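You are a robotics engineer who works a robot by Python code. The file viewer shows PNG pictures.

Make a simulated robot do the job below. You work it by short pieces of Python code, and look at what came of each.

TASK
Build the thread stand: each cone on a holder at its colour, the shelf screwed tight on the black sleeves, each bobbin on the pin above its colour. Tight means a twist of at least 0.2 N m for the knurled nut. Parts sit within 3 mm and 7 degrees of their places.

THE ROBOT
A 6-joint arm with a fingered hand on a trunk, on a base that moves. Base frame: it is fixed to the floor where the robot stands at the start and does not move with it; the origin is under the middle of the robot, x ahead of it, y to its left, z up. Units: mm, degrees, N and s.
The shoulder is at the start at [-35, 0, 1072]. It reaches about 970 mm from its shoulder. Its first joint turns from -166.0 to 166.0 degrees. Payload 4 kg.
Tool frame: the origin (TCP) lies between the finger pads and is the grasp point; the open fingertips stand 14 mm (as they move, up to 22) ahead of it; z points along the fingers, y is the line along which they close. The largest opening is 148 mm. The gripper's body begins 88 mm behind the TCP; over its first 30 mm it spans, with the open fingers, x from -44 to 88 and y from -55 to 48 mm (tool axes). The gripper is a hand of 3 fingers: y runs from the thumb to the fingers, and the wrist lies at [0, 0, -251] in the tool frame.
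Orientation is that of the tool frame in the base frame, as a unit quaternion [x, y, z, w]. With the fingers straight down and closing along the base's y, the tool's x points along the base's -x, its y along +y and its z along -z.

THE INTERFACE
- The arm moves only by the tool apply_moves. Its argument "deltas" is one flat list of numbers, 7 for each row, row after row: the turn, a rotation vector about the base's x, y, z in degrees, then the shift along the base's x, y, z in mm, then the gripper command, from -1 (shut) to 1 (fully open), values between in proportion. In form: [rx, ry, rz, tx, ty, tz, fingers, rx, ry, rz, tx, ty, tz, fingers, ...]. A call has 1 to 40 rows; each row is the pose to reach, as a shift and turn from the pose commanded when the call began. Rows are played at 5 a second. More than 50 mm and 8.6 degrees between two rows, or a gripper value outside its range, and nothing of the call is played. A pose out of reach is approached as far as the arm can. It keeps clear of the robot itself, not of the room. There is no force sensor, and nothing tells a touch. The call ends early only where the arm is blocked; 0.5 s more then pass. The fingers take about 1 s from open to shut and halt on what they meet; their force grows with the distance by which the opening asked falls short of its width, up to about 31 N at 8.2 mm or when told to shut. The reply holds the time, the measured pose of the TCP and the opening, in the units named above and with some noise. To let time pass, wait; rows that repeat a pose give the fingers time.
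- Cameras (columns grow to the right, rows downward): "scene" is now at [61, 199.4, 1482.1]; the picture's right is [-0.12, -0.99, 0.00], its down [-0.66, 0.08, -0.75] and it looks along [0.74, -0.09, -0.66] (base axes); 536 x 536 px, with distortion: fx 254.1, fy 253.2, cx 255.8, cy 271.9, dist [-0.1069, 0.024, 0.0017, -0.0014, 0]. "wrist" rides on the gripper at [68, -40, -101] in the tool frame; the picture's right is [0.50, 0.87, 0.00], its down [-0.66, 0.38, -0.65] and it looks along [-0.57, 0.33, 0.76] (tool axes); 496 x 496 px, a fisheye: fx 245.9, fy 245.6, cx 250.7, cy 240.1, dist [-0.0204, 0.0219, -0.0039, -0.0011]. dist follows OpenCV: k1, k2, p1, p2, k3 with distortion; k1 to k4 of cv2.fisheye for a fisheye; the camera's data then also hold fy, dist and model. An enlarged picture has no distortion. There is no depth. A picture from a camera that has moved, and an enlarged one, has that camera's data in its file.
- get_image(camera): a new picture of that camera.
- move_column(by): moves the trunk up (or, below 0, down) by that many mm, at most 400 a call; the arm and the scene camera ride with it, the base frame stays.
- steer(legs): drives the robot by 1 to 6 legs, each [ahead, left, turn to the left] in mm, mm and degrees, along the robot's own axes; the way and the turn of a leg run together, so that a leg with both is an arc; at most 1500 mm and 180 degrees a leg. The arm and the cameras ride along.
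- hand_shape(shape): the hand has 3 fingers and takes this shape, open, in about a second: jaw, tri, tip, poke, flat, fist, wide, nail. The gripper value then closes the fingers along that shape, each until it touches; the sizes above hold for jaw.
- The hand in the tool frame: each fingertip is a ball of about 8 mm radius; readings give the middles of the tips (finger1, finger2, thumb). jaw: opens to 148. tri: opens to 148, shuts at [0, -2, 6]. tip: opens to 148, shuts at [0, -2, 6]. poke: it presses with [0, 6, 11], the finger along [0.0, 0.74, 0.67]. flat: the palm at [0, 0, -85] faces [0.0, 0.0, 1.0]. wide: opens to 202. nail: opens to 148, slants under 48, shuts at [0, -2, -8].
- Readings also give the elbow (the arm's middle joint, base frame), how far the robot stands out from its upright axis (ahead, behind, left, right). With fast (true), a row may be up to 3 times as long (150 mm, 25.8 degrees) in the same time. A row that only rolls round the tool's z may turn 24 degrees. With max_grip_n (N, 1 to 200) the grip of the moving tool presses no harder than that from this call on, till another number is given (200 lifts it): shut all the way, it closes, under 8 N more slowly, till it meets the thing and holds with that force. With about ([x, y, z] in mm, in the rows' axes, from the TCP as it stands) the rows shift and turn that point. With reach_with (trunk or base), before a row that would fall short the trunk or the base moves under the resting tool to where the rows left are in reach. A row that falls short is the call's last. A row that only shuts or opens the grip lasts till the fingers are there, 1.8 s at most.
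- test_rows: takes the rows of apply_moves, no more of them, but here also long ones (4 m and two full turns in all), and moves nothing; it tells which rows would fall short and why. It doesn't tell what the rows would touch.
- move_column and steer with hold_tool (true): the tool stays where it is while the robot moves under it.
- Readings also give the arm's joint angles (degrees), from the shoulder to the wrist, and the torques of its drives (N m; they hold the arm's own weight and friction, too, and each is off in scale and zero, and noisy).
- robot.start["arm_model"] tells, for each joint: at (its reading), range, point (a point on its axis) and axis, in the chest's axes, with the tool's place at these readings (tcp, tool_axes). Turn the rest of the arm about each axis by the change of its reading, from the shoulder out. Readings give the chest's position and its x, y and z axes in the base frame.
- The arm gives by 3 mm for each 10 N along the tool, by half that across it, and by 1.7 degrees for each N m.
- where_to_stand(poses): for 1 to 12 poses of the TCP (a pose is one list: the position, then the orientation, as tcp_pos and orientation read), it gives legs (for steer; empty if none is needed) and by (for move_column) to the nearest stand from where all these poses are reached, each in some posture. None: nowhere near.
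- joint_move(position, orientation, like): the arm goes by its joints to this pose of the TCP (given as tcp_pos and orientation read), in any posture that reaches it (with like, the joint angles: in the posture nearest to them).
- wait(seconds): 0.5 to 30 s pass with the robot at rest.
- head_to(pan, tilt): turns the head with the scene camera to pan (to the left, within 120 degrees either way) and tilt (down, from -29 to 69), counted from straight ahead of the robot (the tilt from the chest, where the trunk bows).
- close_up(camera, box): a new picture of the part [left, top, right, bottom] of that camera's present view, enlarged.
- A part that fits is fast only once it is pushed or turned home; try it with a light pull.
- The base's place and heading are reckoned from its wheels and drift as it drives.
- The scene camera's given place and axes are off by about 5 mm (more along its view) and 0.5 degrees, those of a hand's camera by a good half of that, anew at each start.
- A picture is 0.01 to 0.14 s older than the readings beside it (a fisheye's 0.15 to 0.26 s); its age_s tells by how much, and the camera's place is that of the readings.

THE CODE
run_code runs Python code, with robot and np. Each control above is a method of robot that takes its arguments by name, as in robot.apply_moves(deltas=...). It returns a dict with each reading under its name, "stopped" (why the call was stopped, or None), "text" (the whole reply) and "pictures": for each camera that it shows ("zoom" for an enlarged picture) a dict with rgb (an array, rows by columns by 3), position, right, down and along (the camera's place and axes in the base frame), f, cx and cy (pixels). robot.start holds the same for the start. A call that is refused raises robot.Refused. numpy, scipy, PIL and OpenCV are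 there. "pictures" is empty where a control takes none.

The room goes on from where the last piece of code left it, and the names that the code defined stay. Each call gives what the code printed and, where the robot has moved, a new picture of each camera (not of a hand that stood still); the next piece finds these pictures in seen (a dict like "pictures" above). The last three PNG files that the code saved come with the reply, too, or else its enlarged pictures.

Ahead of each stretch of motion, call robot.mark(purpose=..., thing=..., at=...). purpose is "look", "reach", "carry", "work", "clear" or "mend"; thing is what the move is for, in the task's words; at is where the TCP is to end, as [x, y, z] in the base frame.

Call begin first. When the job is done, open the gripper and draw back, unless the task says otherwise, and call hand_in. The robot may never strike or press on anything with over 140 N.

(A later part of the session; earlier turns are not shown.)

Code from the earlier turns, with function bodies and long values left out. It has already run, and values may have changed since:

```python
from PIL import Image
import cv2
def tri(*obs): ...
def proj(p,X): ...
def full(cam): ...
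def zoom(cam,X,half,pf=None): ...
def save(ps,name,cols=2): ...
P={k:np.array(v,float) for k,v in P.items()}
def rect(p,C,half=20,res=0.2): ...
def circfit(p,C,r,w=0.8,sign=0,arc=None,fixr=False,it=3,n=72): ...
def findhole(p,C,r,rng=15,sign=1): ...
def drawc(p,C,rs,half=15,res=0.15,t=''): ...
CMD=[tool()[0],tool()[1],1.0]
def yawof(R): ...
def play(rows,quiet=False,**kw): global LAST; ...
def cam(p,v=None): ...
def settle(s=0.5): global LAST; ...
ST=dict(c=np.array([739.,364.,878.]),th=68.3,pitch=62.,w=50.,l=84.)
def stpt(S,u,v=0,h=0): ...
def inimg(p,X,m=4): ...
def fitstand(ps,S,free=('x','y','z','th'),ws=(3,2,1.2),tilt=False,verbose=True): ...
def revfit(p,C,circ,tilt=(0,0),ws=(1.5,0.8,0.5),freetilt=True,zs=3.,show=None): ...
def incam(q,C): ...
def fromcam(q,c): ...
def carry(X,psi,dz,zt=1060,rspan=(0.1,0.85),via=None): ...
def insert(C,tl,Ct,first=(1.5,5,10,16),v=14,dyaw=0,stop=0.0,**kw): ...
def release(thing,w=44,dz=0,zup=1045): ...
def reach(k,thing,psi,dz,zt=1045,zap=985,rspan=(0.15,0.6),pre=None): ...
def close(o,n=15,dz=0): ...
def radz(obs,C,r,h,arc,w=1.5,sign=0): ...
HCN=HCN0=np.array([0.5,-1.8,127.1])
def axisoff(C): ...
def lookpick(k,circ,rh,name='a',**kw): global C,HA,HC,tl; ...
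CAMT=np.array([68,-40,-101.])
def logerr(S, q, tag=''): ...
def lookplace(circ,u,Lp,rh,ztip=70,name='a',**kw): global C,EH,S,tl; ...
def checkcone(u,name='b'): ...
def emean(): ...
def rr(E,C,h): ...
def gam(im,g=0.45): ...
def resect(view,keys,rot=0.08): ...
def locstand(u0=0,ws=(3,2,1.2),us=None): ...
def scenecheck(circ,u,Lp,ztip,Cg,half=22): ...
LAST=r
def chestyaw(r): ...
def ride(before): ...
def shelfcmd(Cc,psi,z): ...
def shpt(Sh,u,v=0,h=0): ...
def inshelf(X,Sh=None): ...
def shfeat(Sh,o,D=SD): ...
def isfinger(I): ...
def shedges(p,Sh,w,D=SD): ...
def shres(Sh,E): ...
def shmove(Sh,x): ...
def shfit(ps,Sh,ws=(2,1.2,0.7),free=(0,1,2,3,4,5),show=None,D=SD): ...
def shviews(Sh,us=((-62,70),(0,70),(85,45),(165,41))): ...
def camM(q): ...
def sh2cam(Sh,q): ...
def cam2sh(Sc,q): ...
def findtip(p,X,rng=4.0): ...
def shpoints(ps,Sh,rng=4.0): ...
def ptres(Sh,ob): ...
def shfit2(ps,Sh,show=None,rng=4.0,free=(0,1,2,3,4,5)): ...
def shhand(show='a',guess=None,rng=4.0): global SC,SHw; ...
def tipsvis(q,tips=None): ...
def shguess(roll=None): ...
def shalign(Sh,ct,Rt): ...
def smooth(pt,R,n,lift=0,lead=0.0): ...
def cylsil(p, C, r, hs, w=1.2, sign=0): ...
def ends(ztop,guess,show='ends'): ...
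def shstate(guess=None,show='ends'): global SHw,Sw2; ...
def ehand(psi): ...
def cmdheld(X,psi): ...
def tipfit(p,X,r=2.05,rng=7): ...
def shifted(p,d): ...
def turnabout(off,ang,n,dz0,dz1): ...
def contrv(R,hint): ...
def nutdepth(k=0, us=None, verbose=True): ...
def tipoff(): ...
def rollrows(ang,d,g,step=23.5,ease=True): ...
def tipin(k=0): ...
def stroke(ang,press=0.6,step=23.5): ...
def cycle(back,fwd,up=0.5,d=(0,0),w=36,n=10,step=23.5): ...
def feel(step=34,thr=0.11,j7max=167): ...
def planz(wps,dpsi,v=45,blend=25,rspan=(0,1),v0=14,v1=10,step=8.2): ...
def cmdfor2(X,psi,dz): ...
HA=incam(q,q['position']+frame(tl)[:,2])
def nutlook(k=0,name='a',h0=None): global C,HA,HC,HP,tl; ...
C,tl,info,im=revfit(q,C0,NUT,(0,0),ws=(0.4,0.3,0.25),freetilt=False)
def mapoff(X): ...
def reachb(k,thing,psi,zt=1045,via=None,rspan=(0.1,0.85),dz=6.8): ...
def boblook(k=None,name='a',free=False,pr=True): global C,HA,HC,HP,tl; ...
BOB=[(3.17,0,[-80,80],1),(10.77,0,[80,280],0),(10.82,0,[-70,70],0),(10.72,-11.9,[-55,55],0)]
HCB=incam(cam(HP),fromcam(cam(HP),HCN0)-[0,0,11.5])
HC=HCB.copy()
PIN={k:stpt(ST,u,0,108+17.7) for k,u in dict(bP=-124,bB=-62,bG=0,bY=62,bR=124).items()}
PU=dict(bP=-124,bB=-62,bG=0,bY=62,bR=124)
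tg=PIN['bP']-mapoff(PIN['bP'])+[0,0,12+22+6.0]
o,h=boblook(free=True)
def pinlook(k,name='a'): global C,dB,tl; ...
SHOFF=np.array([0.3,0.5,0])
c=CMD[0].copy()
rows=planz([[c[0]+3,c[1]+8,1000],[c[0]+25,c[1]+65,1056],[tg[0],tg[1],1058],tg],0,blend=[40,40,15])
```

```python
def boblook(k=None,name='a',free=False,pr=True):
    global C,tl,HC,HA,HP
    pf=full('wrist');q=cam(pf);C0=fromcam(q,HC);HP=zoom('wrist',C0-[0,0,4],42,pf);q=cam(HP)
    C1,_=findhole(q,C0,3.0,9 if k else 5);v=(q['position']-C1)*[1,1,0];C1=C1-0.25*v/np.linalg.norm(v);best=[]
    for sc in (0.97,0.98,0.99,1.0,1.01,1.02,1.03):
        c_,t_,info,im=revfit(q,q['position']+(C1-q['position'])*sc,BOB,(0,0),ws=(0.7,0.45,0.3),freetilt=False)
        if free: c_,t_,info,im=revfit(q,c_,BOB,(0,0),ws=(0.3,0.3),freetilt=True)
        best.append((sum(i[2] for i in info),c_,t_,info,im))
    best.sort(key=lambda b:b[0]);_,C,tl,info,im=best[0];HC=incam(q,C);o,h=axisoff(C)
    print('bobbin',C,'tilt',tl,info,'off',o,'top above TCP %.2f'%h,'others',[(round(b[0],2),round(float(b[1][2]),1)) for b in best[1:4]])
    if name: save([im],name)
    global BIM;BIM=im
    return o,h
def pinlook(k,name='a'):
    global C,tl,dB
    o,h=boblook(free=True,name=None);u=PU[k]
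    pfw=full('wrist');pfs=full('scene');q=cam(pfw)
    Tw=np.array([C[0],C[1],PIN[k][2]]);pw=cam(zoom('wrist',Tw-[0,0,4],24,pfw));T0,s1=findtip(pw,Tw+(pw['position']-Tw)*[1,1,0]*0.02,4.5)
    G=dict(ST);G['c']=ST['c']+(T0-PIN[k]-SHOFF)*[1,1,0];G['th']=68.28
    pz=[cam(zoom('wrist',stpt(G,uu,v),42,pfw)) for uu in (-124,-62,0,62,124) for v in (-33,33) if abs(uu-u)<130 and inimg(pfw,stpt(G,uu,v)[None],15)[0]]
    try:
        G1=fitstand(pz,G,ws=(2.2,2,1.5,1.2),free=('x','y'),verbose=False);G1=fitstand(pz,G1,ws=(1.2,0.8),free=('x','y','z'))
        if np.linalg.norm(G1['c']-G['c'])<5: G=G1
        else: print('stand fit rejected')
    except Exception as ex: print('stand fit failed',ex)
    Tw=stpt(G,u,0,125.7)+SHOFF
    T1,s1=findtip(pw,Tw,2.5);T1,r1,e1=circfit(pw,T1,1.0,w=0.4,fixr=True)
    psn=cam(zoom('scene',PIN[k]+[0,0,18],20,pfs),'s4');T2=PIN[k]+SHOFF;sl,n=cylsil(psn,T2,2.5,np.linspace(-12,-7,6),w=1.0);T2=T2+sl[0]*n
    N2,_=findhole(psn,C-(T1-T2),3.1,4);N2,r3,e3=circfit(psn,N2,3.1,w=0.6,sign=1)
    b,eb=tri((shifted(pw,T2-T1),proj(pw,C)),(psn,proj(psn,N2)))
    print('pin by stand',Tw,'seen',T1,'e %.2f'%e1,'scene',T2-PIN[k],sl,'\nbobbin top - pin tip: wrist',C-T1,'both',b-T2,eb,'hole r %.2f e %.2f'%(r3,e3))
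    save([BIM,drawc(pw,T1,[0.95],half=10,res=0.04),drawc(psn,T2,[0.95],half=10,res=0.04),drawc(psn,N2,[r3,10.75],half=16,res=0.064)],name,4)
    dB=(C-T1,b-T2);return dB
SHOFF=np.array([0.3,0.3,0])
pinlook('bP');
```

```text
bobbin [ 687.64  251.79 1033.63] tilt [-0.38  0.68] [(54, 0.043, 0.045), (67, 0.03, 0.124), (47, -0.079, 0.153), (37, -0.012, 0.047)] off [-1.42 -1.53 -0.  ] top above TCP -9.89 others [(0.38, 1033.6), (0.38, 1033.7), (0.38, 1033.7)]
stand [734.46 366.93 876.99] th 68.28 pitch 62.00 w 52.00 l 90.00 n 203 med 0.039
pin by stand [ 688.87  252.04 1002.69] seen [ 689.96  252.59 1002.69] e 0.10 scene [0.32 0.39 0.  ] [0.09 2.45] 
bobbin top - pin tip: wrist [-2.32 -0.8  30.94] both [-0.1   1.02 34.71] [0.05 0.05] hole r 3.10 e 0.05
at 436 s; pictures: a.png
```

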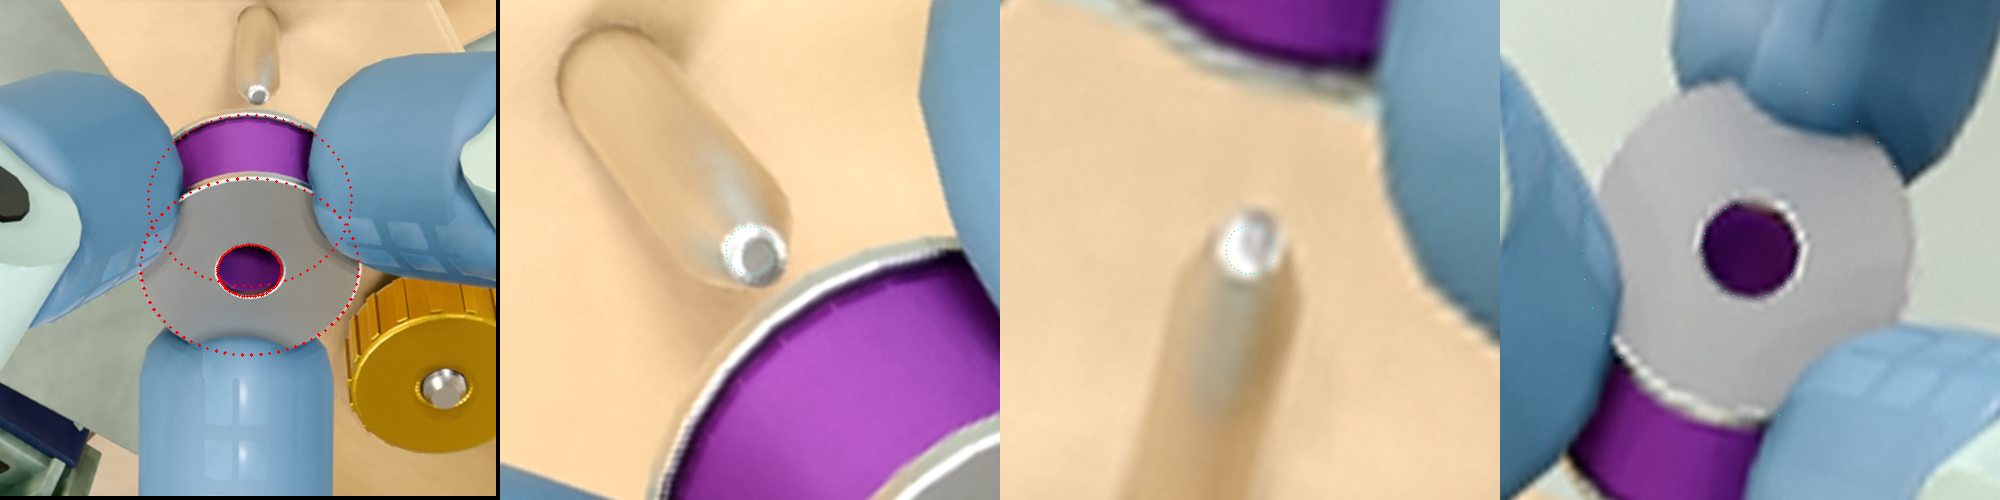

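```python
def putbob(d,stop=0.8):
    D=d[2]+5.7-stop;g0=d[2]-12
    zs=[min(6,g0-9),g0-8,g0-2,g0+1,g0+4,g0+9,D-2.5,D]
    r=play([[0,0,0,-d[0],-d[1],-z,-1] for z in zs]);settle()
putbob(np.array([-0.3,1.0,34.1]))
o,h=boblook(free=True,name=None);save([BIM,zoom('scene',PIN['bP'],22)],'a');print(LAST['joint torques'])
```

```text
t 438.1 rows 8 tcp [ 692.   253.2 1004.9] err [1.75 1.11 1.8 ] rot err [ 0.12 -0.11  0.49] w 17.7 J [-11.4, 21.3, 0.0, 113.7, -0.8, 41.0, 94.0] tq [1.9, -15.17, -0.06, -5.49, -0.55, -0.1, 0.1]
bobbin [689.1  251.65 999.07] tilt [ 0.36 -0.15] [(54, 0.008, 0.015), (67, -0.018, 0.059), (47, -0.003, 0.059), (37, -0.001, 0.021)] off [0.61 0.97 0.  ] top above TCP -6.30 others [(0.16, 999.0), (0.16, 999.1), (0.16, 999.1)]
[1.81, -15.41, -0.2, -5.62, -0.46, 0.04, 0.07]
at 439 s; pictures: scene, wrist, a.png
```

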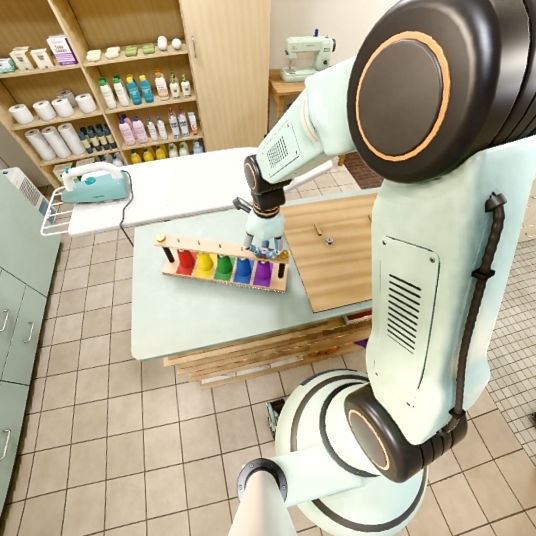

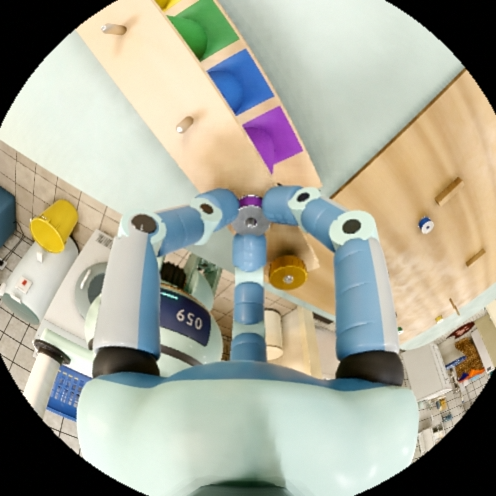

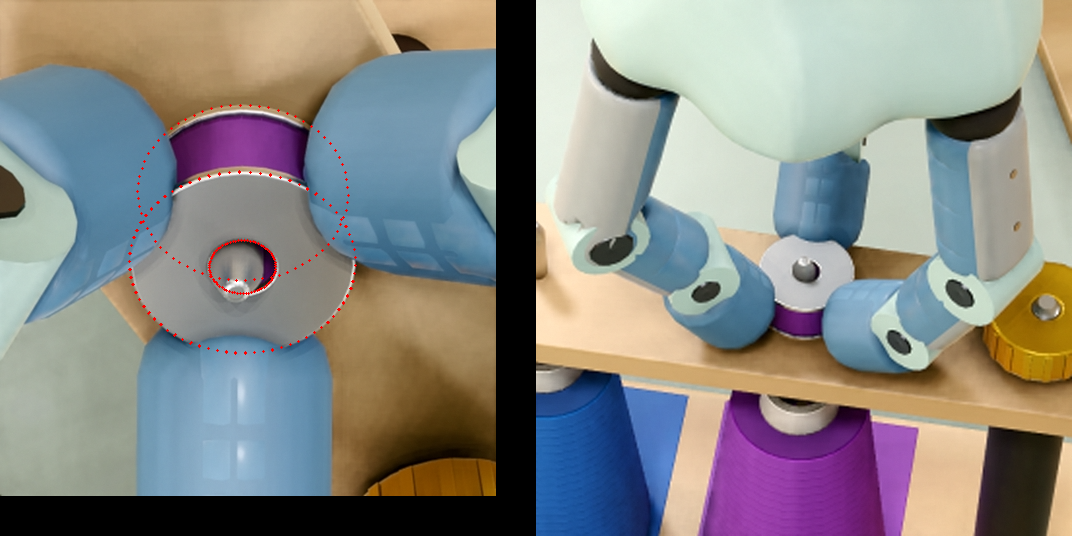

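```python
pfs=full('scene');p=cam(zoom('scene',P['bB']+[15,10,0],24,pfs),'s4')
im=rect(p,np.array([P['bB'][0],P['bB'][1],874.5]),70,0.2);n=im.shape[0]
for a in (98,218,338):
    for r_ in (28,):
        x=(n-1)/2-r_*np.sin(np.radians(a))/0.2;y=(n-1)/2-r_*np.cos(np.radians(a))/0.2;cv2.circle(im,(int(x),int(y)),45,(255,0,0),1)
save([im],'a')
```

```text
at 439 s; pictures: a.png
```

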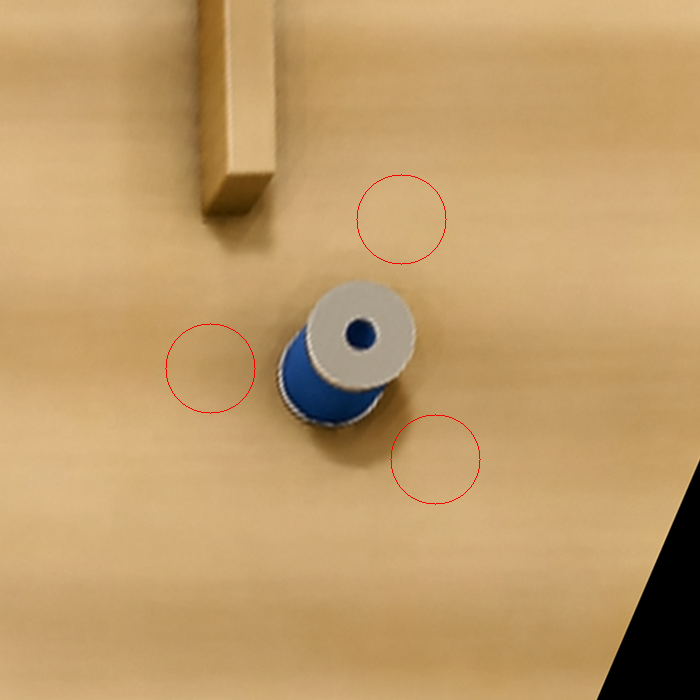

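```python
def mapoff(X): return np.array([3.5,np.interp(X[1],[-300,-30,200,530],[0.5,-0.5,-3.0,-3.0]),0])
release("purple bobbin",40,dz=-1.3)
rows=reachb('bB',"blue bobbin",-172,zt=1050,dz=6.5);print(np.round(rows[:,2:6],0))
HC=HCB+np.array([0,-1.6,1.9]);o,h=boblook('bB',name=None);save([BIM,zoom('scene',PIN['bP'],22)],'a')
```

```text
t 443.8 rows 12 tcp [778.1  -4.1 887. ] err [ 4.17 -2.3   1.92] rot err [0.11 0.01 0.49] w 40.7 J [17.8, 45.2, 0.0, 92.5, 2.2, 38.5, 62.5] tq [1.18, -21.01, -0.09, -6.0, 0.12, 0.02, 0.03]
[[   0.    0.    0.   16.]
 [   0.    2.   -6.   42.]
 [   0.   14.  -43.   45.]
 [   0.   27.  -83.   43.]
 [   0.   40. -123.   38.]
 [   0.   53. -160.   23.]
 [   0.   63. -191.   -4.]
 [   0.   73. -220.  -33.]
 [   0.   81. -244.  -60.]
 [   0.   84. -254.  -86.]
 [   0.   84. -254. -106.]
 [   0.   84. -254. -117.]]
bobbin [774.39  -1.88 876.8 ] tilt [0. 0.] [(54, 0.023, 0.023), (67, 0.008, 0.038), (47, 0.027, 0.038), (37, -0.237, 0.237)] off [-1.57  3.13  0.01] top above TCP -10.74 others [(0.34, 876.8), (0.34, 876.8), (0.34, 876.8)]
at 444 s; pictures: scene, wrist, a.png
```

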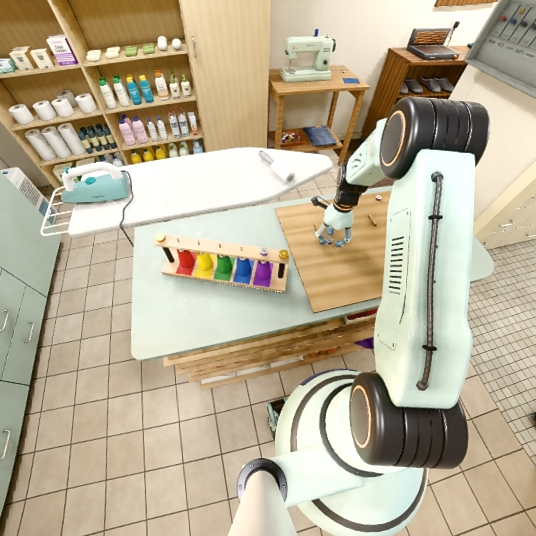

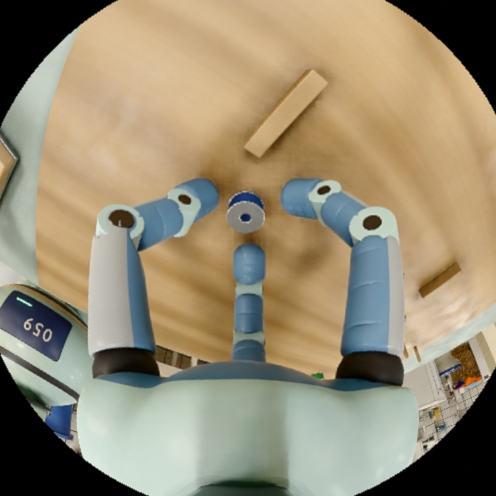

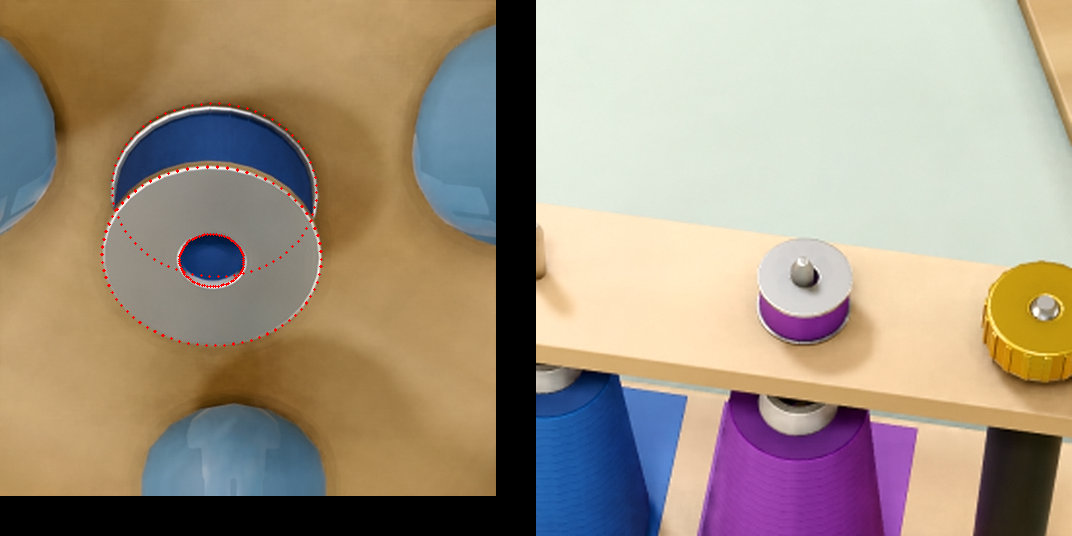

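```python
def grabb(o,h):
    global HC
    close(o,9,dz=min(0,h+7.3));settle();HC=HCB.copy();o,h=boblook(free=True,name=None)
    assert np.hypot(*o[:2])<3 and -10<h<-4 and 14<LAST['width']<21,'grip doubtful'
    return o,h
def carryb(k,thing,psi=-172,zt=1060):
    tg=PIN[k]-mapoff(PIN[k])+[0,0,12+22+6.0];c=CMD[0].copy();dpsi=(psi-yawof(CMD[1])+180)%360-180
    robot.mark(purpose="carry",thing=thing,at=(tg-[0,0,40]).tolist())
    u=(tg-c)[:2];L=np.linalg.norm(u);u/=L
    Lc=np.clip((110-c[1])/u[1]*0.7,40,L*0.6)
    rows=planz([[c[0],c[1],955],[*(c[:2]+u*Lc),zt],[tg[0],tg[1],zt],tg],dpsi,blend=[45,55,15],v0=7,rspan=(0.1,0.9));print(np.round(rows[:,3:6]+c,0).tolist())
    r=play(rows);settle();return pinlook(k)
grabb(o,h);carryb('bB',"blue bobbin");
```

```text
t 446.1 rows 2 tcp [775.   -0.3 884.3] err [ 2.65 -1.62  2.66] rot err [0.11 0.01 0.49] w 18.7 J [17.5, 45.2, 0.0, 93.3, 2.2, 37.8, 62.8] tq [1.19, -21.17, -0.19, -5.6, 0.06, -0.03, 0.07]
[[14.4, 8.0, 5.6], [-13.6, 8.7, 5.2], [-0.3, -13.9, 4.6]]
bobbin [772.67  -2.5  875.99] tilt [0.43 1.43] [(54, 0.022, 0.024), (67, 0.014, 0.069), (47, -0.015, 0.045), (37, -0.009, 0.038)] off [-1.04 -0.91 -0.  ] top above TCP -7.75 others [(0.18, 876.0), (0.18, 876.0), (0.18, 876.0)]
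[[772.0, 1.0, 893.0], [772.0, 1.0, 918.0], [771.0, 8.0, 956.0], [767.0, 30.0, 995.0], [762.0, 57.0, 1029.0], [755.0, 93.0, 1053.0], [747.0, 136.0, 1060.0], [738.0, 179.0, 1060.0], [730.0, 223.0, 1060.0], [723.0, 262.0, 1060.0], [717.0, 292.0, 1060.0], [713.0, 311.0, 1054.0], [713.0, 311.0, 1042.0]]
t 449.6 rows 13 tcp [ 714.5  311.4 1045.2] err [1.27 0.43 3.1 ] rot err [0.11 0.01 0.38] w 18.2 J [-17.9, 22.1, 0.0, 103.9, -1.4, 50.1, 100.8] tq [0.83, -16.86, -0.07, -6.56, 0.14, -0.12, 0.04]
bobbin [ 709.8   305.99 1035.12] tilt [0.16 0.99] [(54, 0.058, 0.058), (67, 0.036, 0.096), (47, -0.073, 0.123), (37, -0.025, 0.046)] off [-2.5  -2.28 -0.  ] top above TCP -10.30 others [(0.33, 1035.2), (0.35, 1036.2), (0.35, 1036.2)]
stand [733.47 366.25 876.88] th 68.28 pitch 62.00 w 52.00 l 90.00 n 272 med 0.043
pin by stand [ 710.83  308.96 1002.58] seen [ 712.21  309.55 1002.58] e 0.07 scene [0.3  0.28 0.  ] [-0.02  2.47] 
bobbin top - pin tip: wrist [-2.42 -3.56 32.54] both [-0.07 -1.65 36.46] [0.04 0.04] hole r 3.09 e 0.05
at 450 s; pictures: scene, wrist, a.png
```

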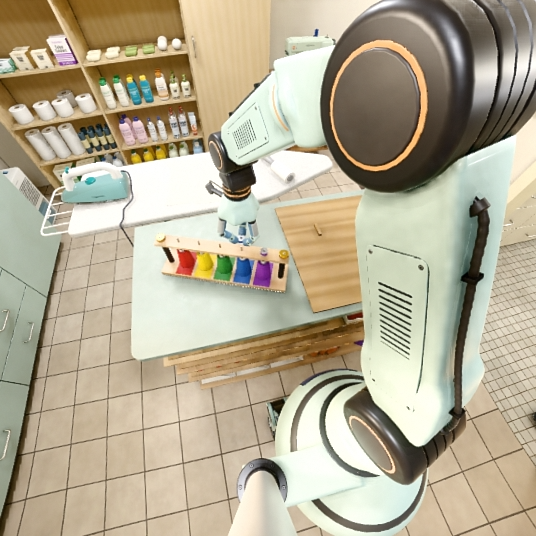

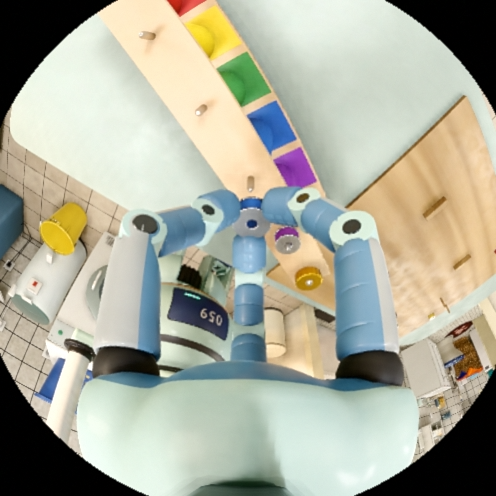

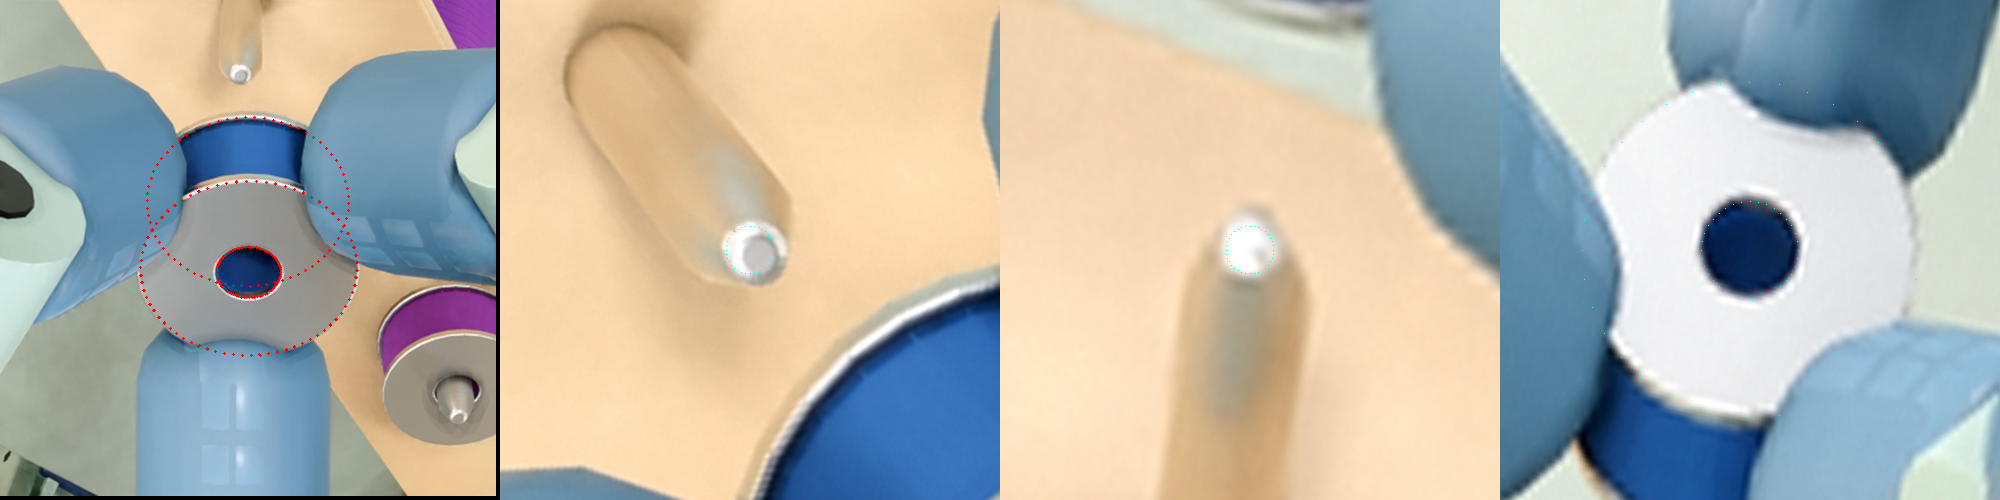

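```python
def putcheck(k,stop=0.4):
    putbob(dB[1]+[-0.1,-0.05,0],stop)
    o,h=boblook(free=True,name=None);save([BIM,zoom('scene',PIN[k],22)],'a');print(LAST['joint torques'])
putcheck('bB')
```

```text
t 452.1 rows 8 tcp [ 713.4  313.4 1002.8] err [0.01 0.73 2.46] rot err [0.11 0.01 0.38] w 18.1 J [-17.9, 26.0, 0.0, 105.8, -1.5, 44.3, 101.0] tq [0.27, -16.7, -0.15, -5.98, 0.05, -0.05, 0.06]
bobbin [712.63 308.78 994.01] tilt [-1.12  1.02] [(54, 0.016, 0.023), (67, 0.0, 0.049), (47, -0.004, 0.048), (37, -0.01, 0.04)] off [-1.   -1.06 -0.  ] top above TCP -7.75 others [(0.16, 994.0), (0.17, 994.0), (0.17, 994.0)]
[0.43, -16.75, -0.27, -5.98, 0.11, -0.09, 0.06]
at 453 s; pictures: scene, wrist, a.png
```

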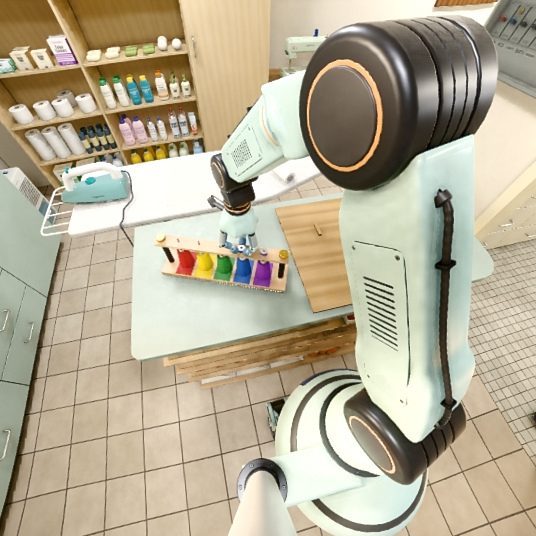

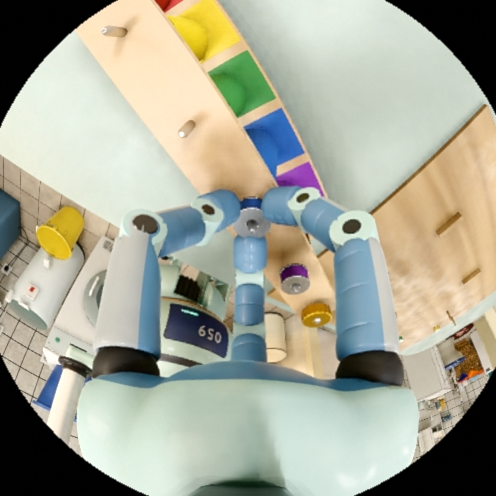

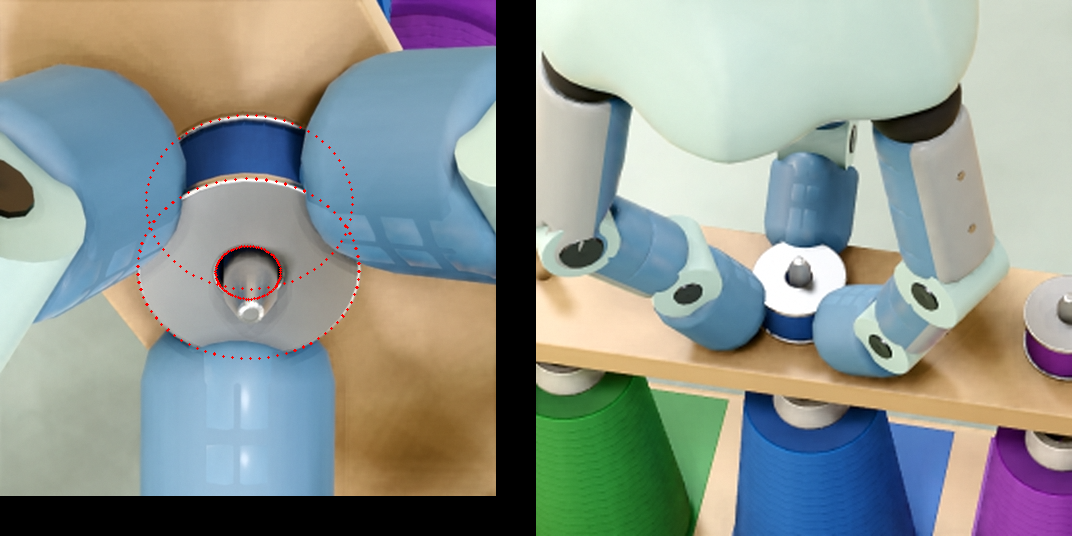

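```python
release("blue bobbin",40)
rows=reachb('bG',"green bobbin",-172,zt=1050,dz=5.8);print(np.round(rows[:,2:6],0).tolist())
HC=HCB+np.array([0,-1.6,1.9]);o,h=boblook('bG',name=None);save([BIM,zoom('scene',PIN['bB'],30)],'a')
```

```text
t 458.3 rows 20 tcp [ 592.8 -295.9  883. ] err [ 1.06 -0.57 -1.38] rot err [0.11 0.01 0.49] w 39.2 J [53.5, 49.1, 0.0, 87.7, 5.0, 41.1, 24.7] tq [2.12, -22.62, -0.18, -5.83, 0.04, -0.07, 0.07]
[[0.0, 0.0, 0.0, 16.0], [0.0, -1.0, -6.0, 43.0], [0.0, -9.0, -45.0, 49.0], [0.0, -17.0, -87.0, 48.0], [0.0, -26.0, -129.0, 47.0], [0.0, -34.0, -171.0, 46.0], [0.0, -43.0, -214.0, 45.0], [0.0, -51.0, -256.0, 45.0], [0.0, -60.0, -298.0, 44.0], [0.0, -68.0, -341.0, 43.0], [0.0, -77.0, -383.0, 42.0], [0.0, -85.0, -425.0, 41.0], [0.0, -94.0, -467.0, 39.0], [0.0, -102.0, -507.0, 26.0], [0.0, -108.0, -541.0, -0.0], [0.0, -114.0, -572.0, -30.0], [0.0, -120.0, -598.0, -57.0], [0.0, -122.0, -608.0, -84.0], [0.0, -122.0, -608.0, -105.0], [0.0, -122.0, -608.0, -116.0]]
bobbin [ 589.7  -296.84  876.5 ] tilt [0. 0.] [(54, 0.019, 0.021), (67, 0.004, 0.018), (47, 0.026, 0.051), (37, -0.238, 0.238)] off [0.9  1.64 0.  ] top above TCP -7.72 others [(0.33, 876.5), (0.33, 876.5), (0.33, 876.5)]
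at 459 s; pictures: scene, wrist, a.png
```

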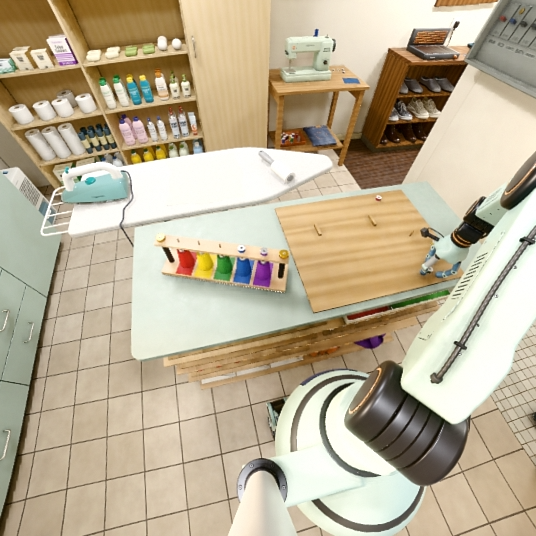

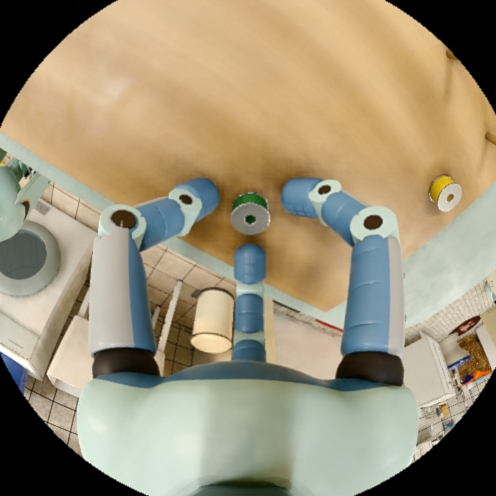

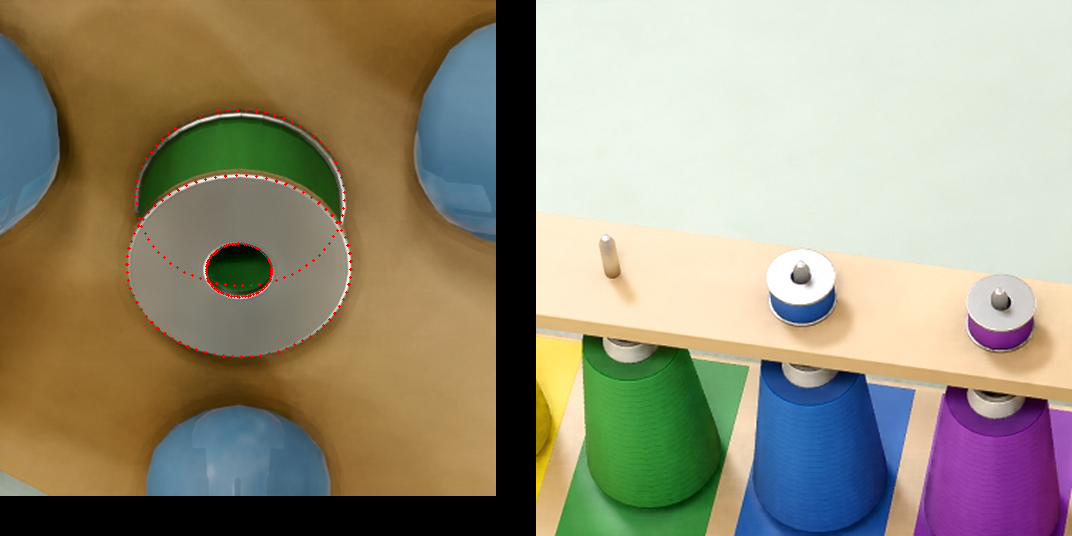

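```python
grabb(o,h);carryb('bG',"green bobbin");
```

```text
t 460.7 rows 2 tcp [ 592.2 -293.2  884.7] err [-0.44  0.5   0.74] rot err [0.11 0.01 0.49] w 16.2 J [53.3, 48.9, 0.0, 88.0, 5.1, 41.0, 24.9] tq [1.8, -21.87, -0.05, -5.9, 0.04, 0.01, 0.05]
[[14.9, 8.4, 6.3], [-14.6, 7.8, 6.0], [0.4, -14.4, 4.7]]
bobbin [ 590.13 -297.37  875.87] tilt [0.36 0.86] [(54, 0.017, 0.025), (67, 0.023, 0.08), (47, -0.006, 0.04), (37, -0.037, 0.049)] off [-0.74 -1.5  -0.  ] top above TCP -8.55 others [(0.2, 875.9), (0.2, 875.9), (0.2, 875.9)]
[[593.0, -294.0, 895.0], [593.0, -294.0, 919.0], [595.0, -281.0, 952.0], [603.0, -245.0, 973.0], [612.0, -206.0, 988.0], [620.0, -166.0, 1002.0], [629.0, -127.0, 1017.0], [637.0, -88.0, 1032.0], [646.0, -48.0, 1046.0], [655.0, -7.0, 1056.0], [664.0, 34.0, 1060.0], [673.0, 76.0, 1060.0], [682.0, 118.0, 1060.0], [691.0, 160.0, 1060.0], [700.0, 202.0, 1060.0], [709.0, 244.0, 1060.0], [718.0, 286.0, 1060.0], [726.0, 323.0, 1060.0], [732.0, 351.0, 1060.0], [736.0, 368.0, 1053.0], [736.0, 369.0, 1042.0]]
t 465.7 rows 21 tcp [ 738.9  365.8 1042.8] err [ 2.8 -2.8  0.7] rot err [0.11 0.01 0.49] w 16.4 J [-22.8, 27.8, 0.0, 94.7, -1.8, 53.8, 105.8] tq [0.81, -18.9, -0.08, -6.63, 0.15, -0.14, 0.03]
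bobbin [ 735.05  361.04 1034.1 ] tilt [-0.02  2.34] [(54, 0.025, 0.032), (67, -0.001, 0.052), (47, -0.013, 0.085), (37, -0.044, 0.097)] off [-0.79 -2.36 -0.  ] top above TCP -9.57 others [(0.27, 1034.1), (0.27, 1034.1), (0.28, 1034.0)]
stand [733.01 365.85 877.2 ] th 68.28 pitch 62.00 w 52.00 l 90.00 n 250 med 0.046
pin by stand [ 733.31  366.15 1002.9 ] seen [ 734.68  366.77 1002.9 ] e 0.09 scene [0.31 0.01 0.  ] [-0.29  2.55] 
bobbin top - pin tip: wrist [ 0.37 -5.73 31.19] both [ 2.   -4.42 33.97] [0.01 0.01] hole r 3.16 e 0.04
at 466 s; pictures: scene, wrist, a.png
```

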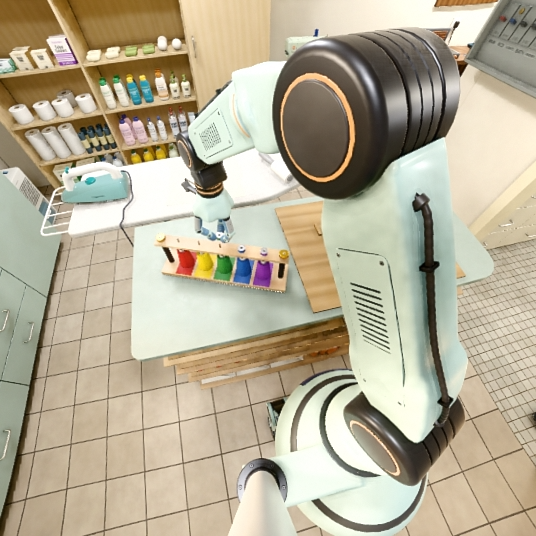

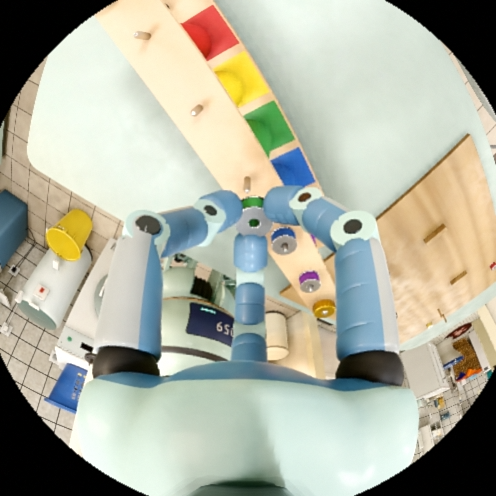

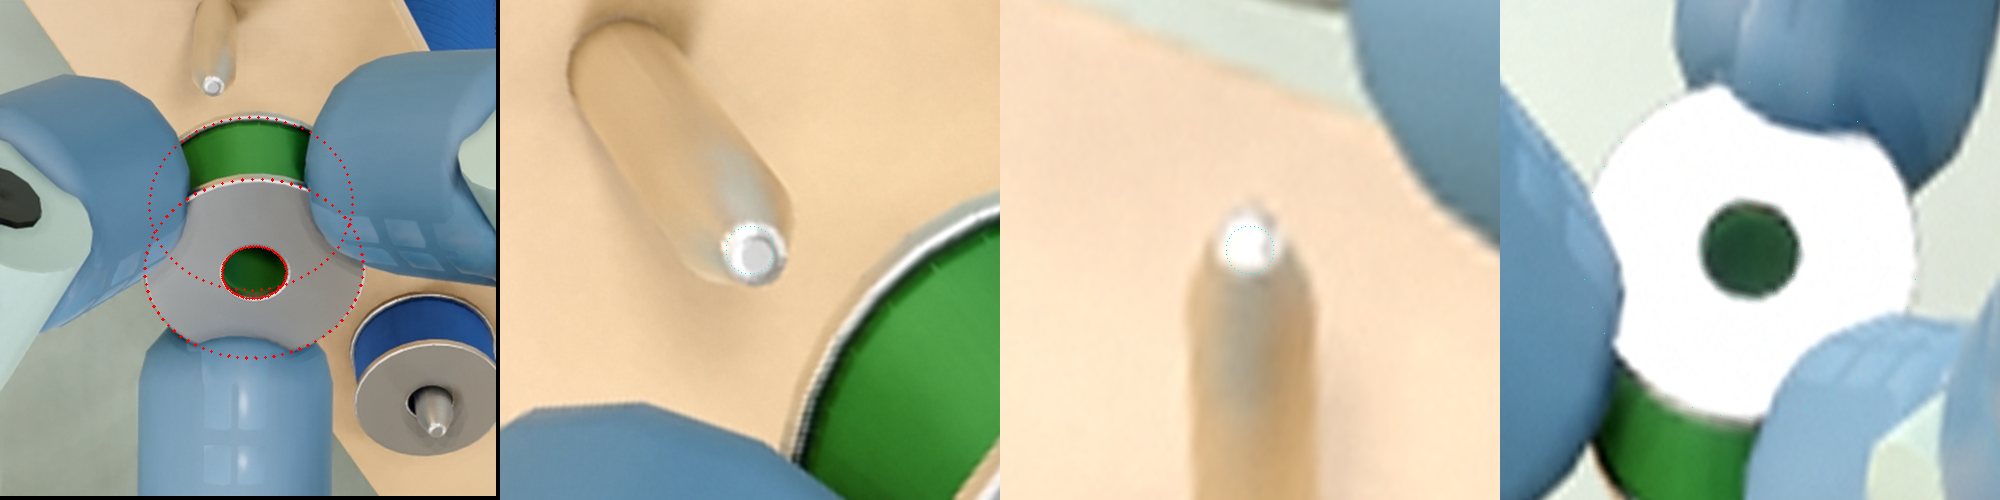

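```python
putcheck('bG')
```

```text
t 468.2 rows 8 tcp [ 735.4  370.8 1003.6] err [ 1.2  -2.27  0.77] rot err [ 0.12 -0.11  0.49] w 15.4 J [-23.4, 31.0, 0.0, 96.8, -2.0, 48.5, 106.6] tq [-0.38, -18.2, 0.01, -5.2, 0.52, 0.34, 0.05]
bobbin [733.27 366.46 996.12] tilt [-0.79  1.04] [(54, 0.028, 0.031), (67, 0.002, 0.049), (47, -0.008, 0.034), (37, -0.015, 0.055)] off [ 0.07 -2.3  -0.  ] top above TCP -8.51 others [(0.17, 996.1), (0.17, 996.1), (0.17, 996.1)]
[-0.82, -17.83, -0.07, -5.58, 0.53, 0.33, 0.07]
at 469 s; pictures: scene, wrist, a.png
```

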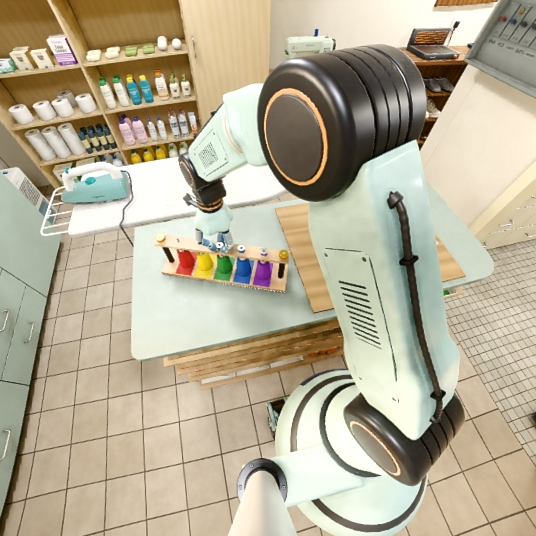

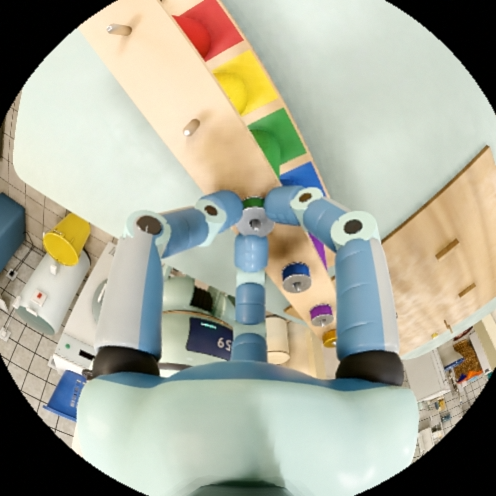

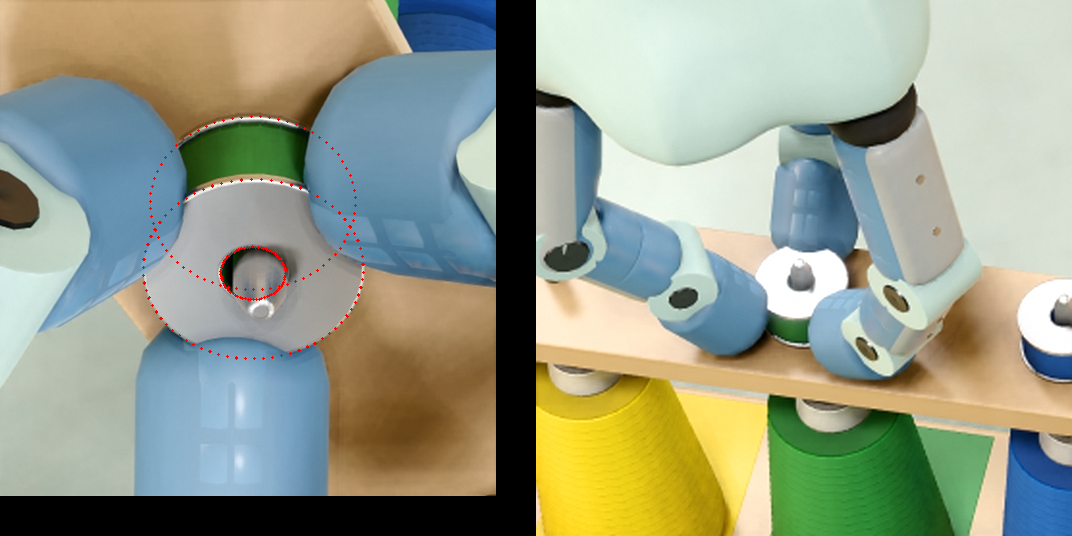

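```python
release("green bobbin",40)
rows=reachb('bY',"yellow bobbin",-172,zt=1050,dz=6.0)
HC=HCB+np.array([0,-1.6,1.9]);o,h=boblook('bY',name=None);save([BIM,zoom('scene',PIN['bG'],30)],'a')
```

```text
t 474.9 rows 23 tcp [ 689.9 -383.2  886.2] err [ 0.83 -1.32  1.62] rot err [0.11 0.01 0.49] w 40.8 J [51.4, 70.7, 0.0, 40.3, 3.5, 66.7, 29.3] tq [2.2, -25.98, -0.17, -7.61, 0.03, 0.08, 0.04]
bobbin [ 690.61 -382.34  876.98] tilt [0. 0.] [(54, 0.028, 0.028), (67, 0.009, 0.016), (47, 0.007, 0.028), (37, -0.243, 0.243)] off [-0.4   3.04  0.01] top above TCP -9.61 others [(0.32, 877.0), (0.32, 877.0), (0.32, 877.0)]
at 475 s; pictures: scene, wrist, a.png
```

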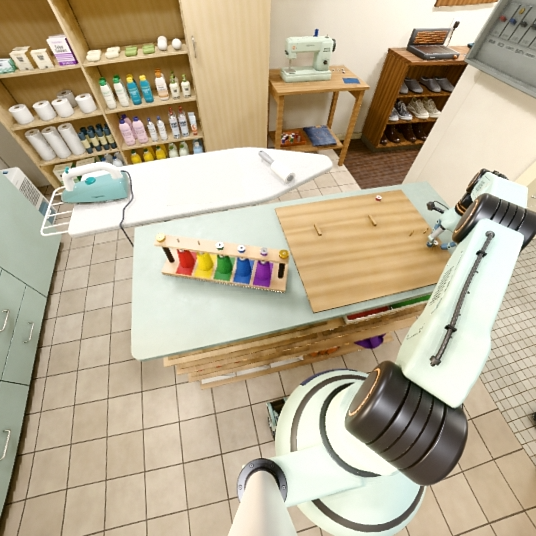

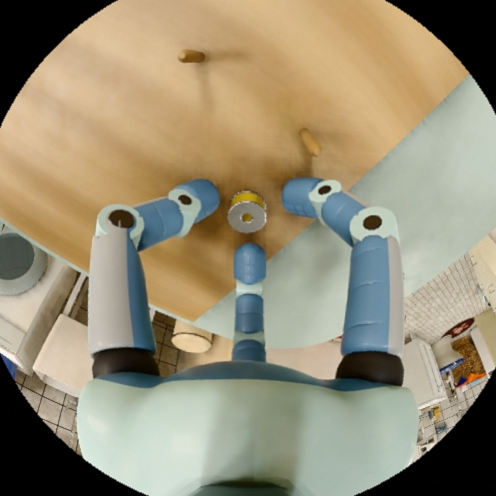

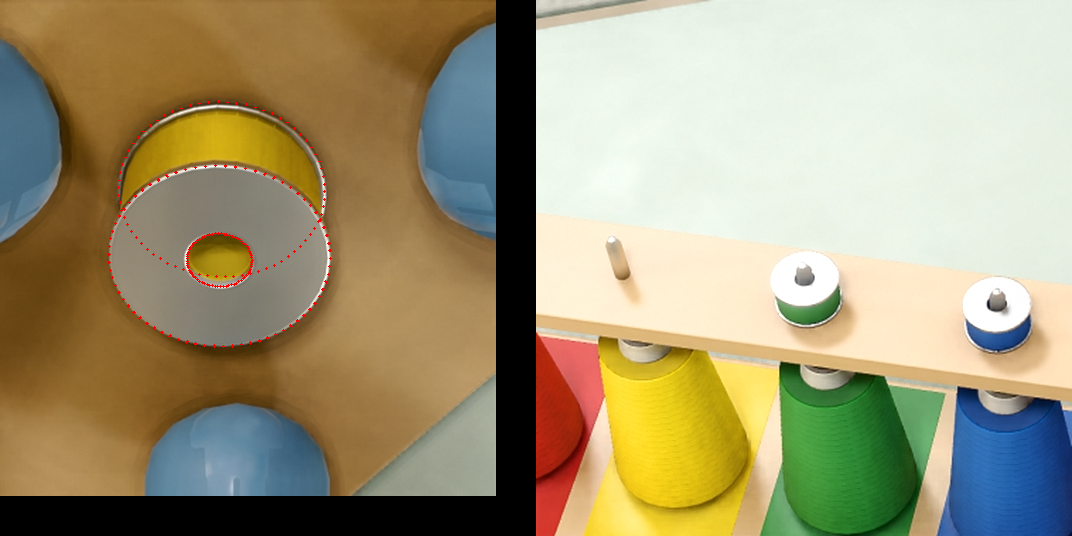

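```python
grabb(o,h-0.4);carryb('bY',"yellow bobbin");
```

```text
t 477.2 rows 2 tcp [ 688.4 -379.3  883.1] err [-0.27 -0.45  1.23] rot err [0.11 0.01 0.49] w 17.8 J [51.2, 69.6, 0.0, 42.9, 3.6, 65.1, 29.3] tq [2.04, -26.16, -0.1, -7.52, 0.06, -0.01, 0.06]
[[12.6, 7.1, 4.9], [-14.7, 7.0, 5.0], [0.6, -15.9, 5.3]]
bobbin [ 686.36 -380.89  877.11] tilt [-1.99  0.27] [(54, 0.022, 0.026), (67, 0.025, 0.084), (47, -0.02, 0.097), (37, -0.023, 0.052)] off [-2.26  0.66  0.  ] top above TCP -7.72 others [(0.26, 877.1), (0.26, 877.1), (0.26, 877.1)]
[[689.0, -379.0, 894.0], [689.0, -379.0, 919.0], [690.0, -363.0, 954.0], [694.0, -323.0, 972.0], [697.0, -280.0, 985.0], [701.0, -237.0, 998.0], [705.0, -195.0, 1012.0], [708.0, -152.0, 1025.0], [712.0, -109.0, 1038.0], [716.0, -66.0, 1050.0], [720.0, -22.0, 1058.0], [724.0, 22.0, 1060.0], [728.0, 67.0, 1060.0], [731.0, 111.0, 1060.0], [735.0, 156.0, 1060.0], [739.0, 201.0, 1060.0], [743.0, 245.0, 1060.0], [747.0, 290.0, 1060.0], [751.0, 334.0, 1060.0], [755.0, 375.0, 1060.0], [757.0, 406.0, 1060.0], [759.0, 426.0, 1054.0], [759.0, 426.0, 1042.0]]
t 482.6 rows 23 tcp [ 759.6  425.6 1043.1] err [ 0.63 -0.63  1.  ] rot err [-0.01  0.11  0.38] w 17.7 J [-27.5, 34.2, 0.0, 83.7, -2.0, 58.6, 110.5] tq [-0.08, -20.79, 0.02, -6.98, 0.12, -0.1, 0.02]
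bobbin [ 756.12  422.33 1034.84] tilt [-1.11  1.66] [(54, 0.023, 0.032), (67, -0.0, 0.064), (47, -0.011, 0.053), (37, -0.013, 0.1)] off [-2.3  0.1  0. ] top above TCP -8.62 others [(0.25, 1034.7), (0.25, 1034.8), (0.26, 1034.7)]
stand [ 767.67  456.15 1145.11] th 68.28 pitch 62.00 w 52.00 l 90.00 n 0 med nan
stand fit rejected
pin by stand [ 755.96  418.87 1002.1 ] seen [ 755.01  421.47 1002.1 ] e 0.15 scene [ 0.36 -0.1   0.  ] [-0.4   2.51] 
bobbin top - pin tip: wrist [ 1.1   0.86 32.74] both [ 0.65  0.06 31.83] [0.38 0.38] hole r 3.14 e 0.05
at 483 s; pictures: scene, wrist, a.png
```

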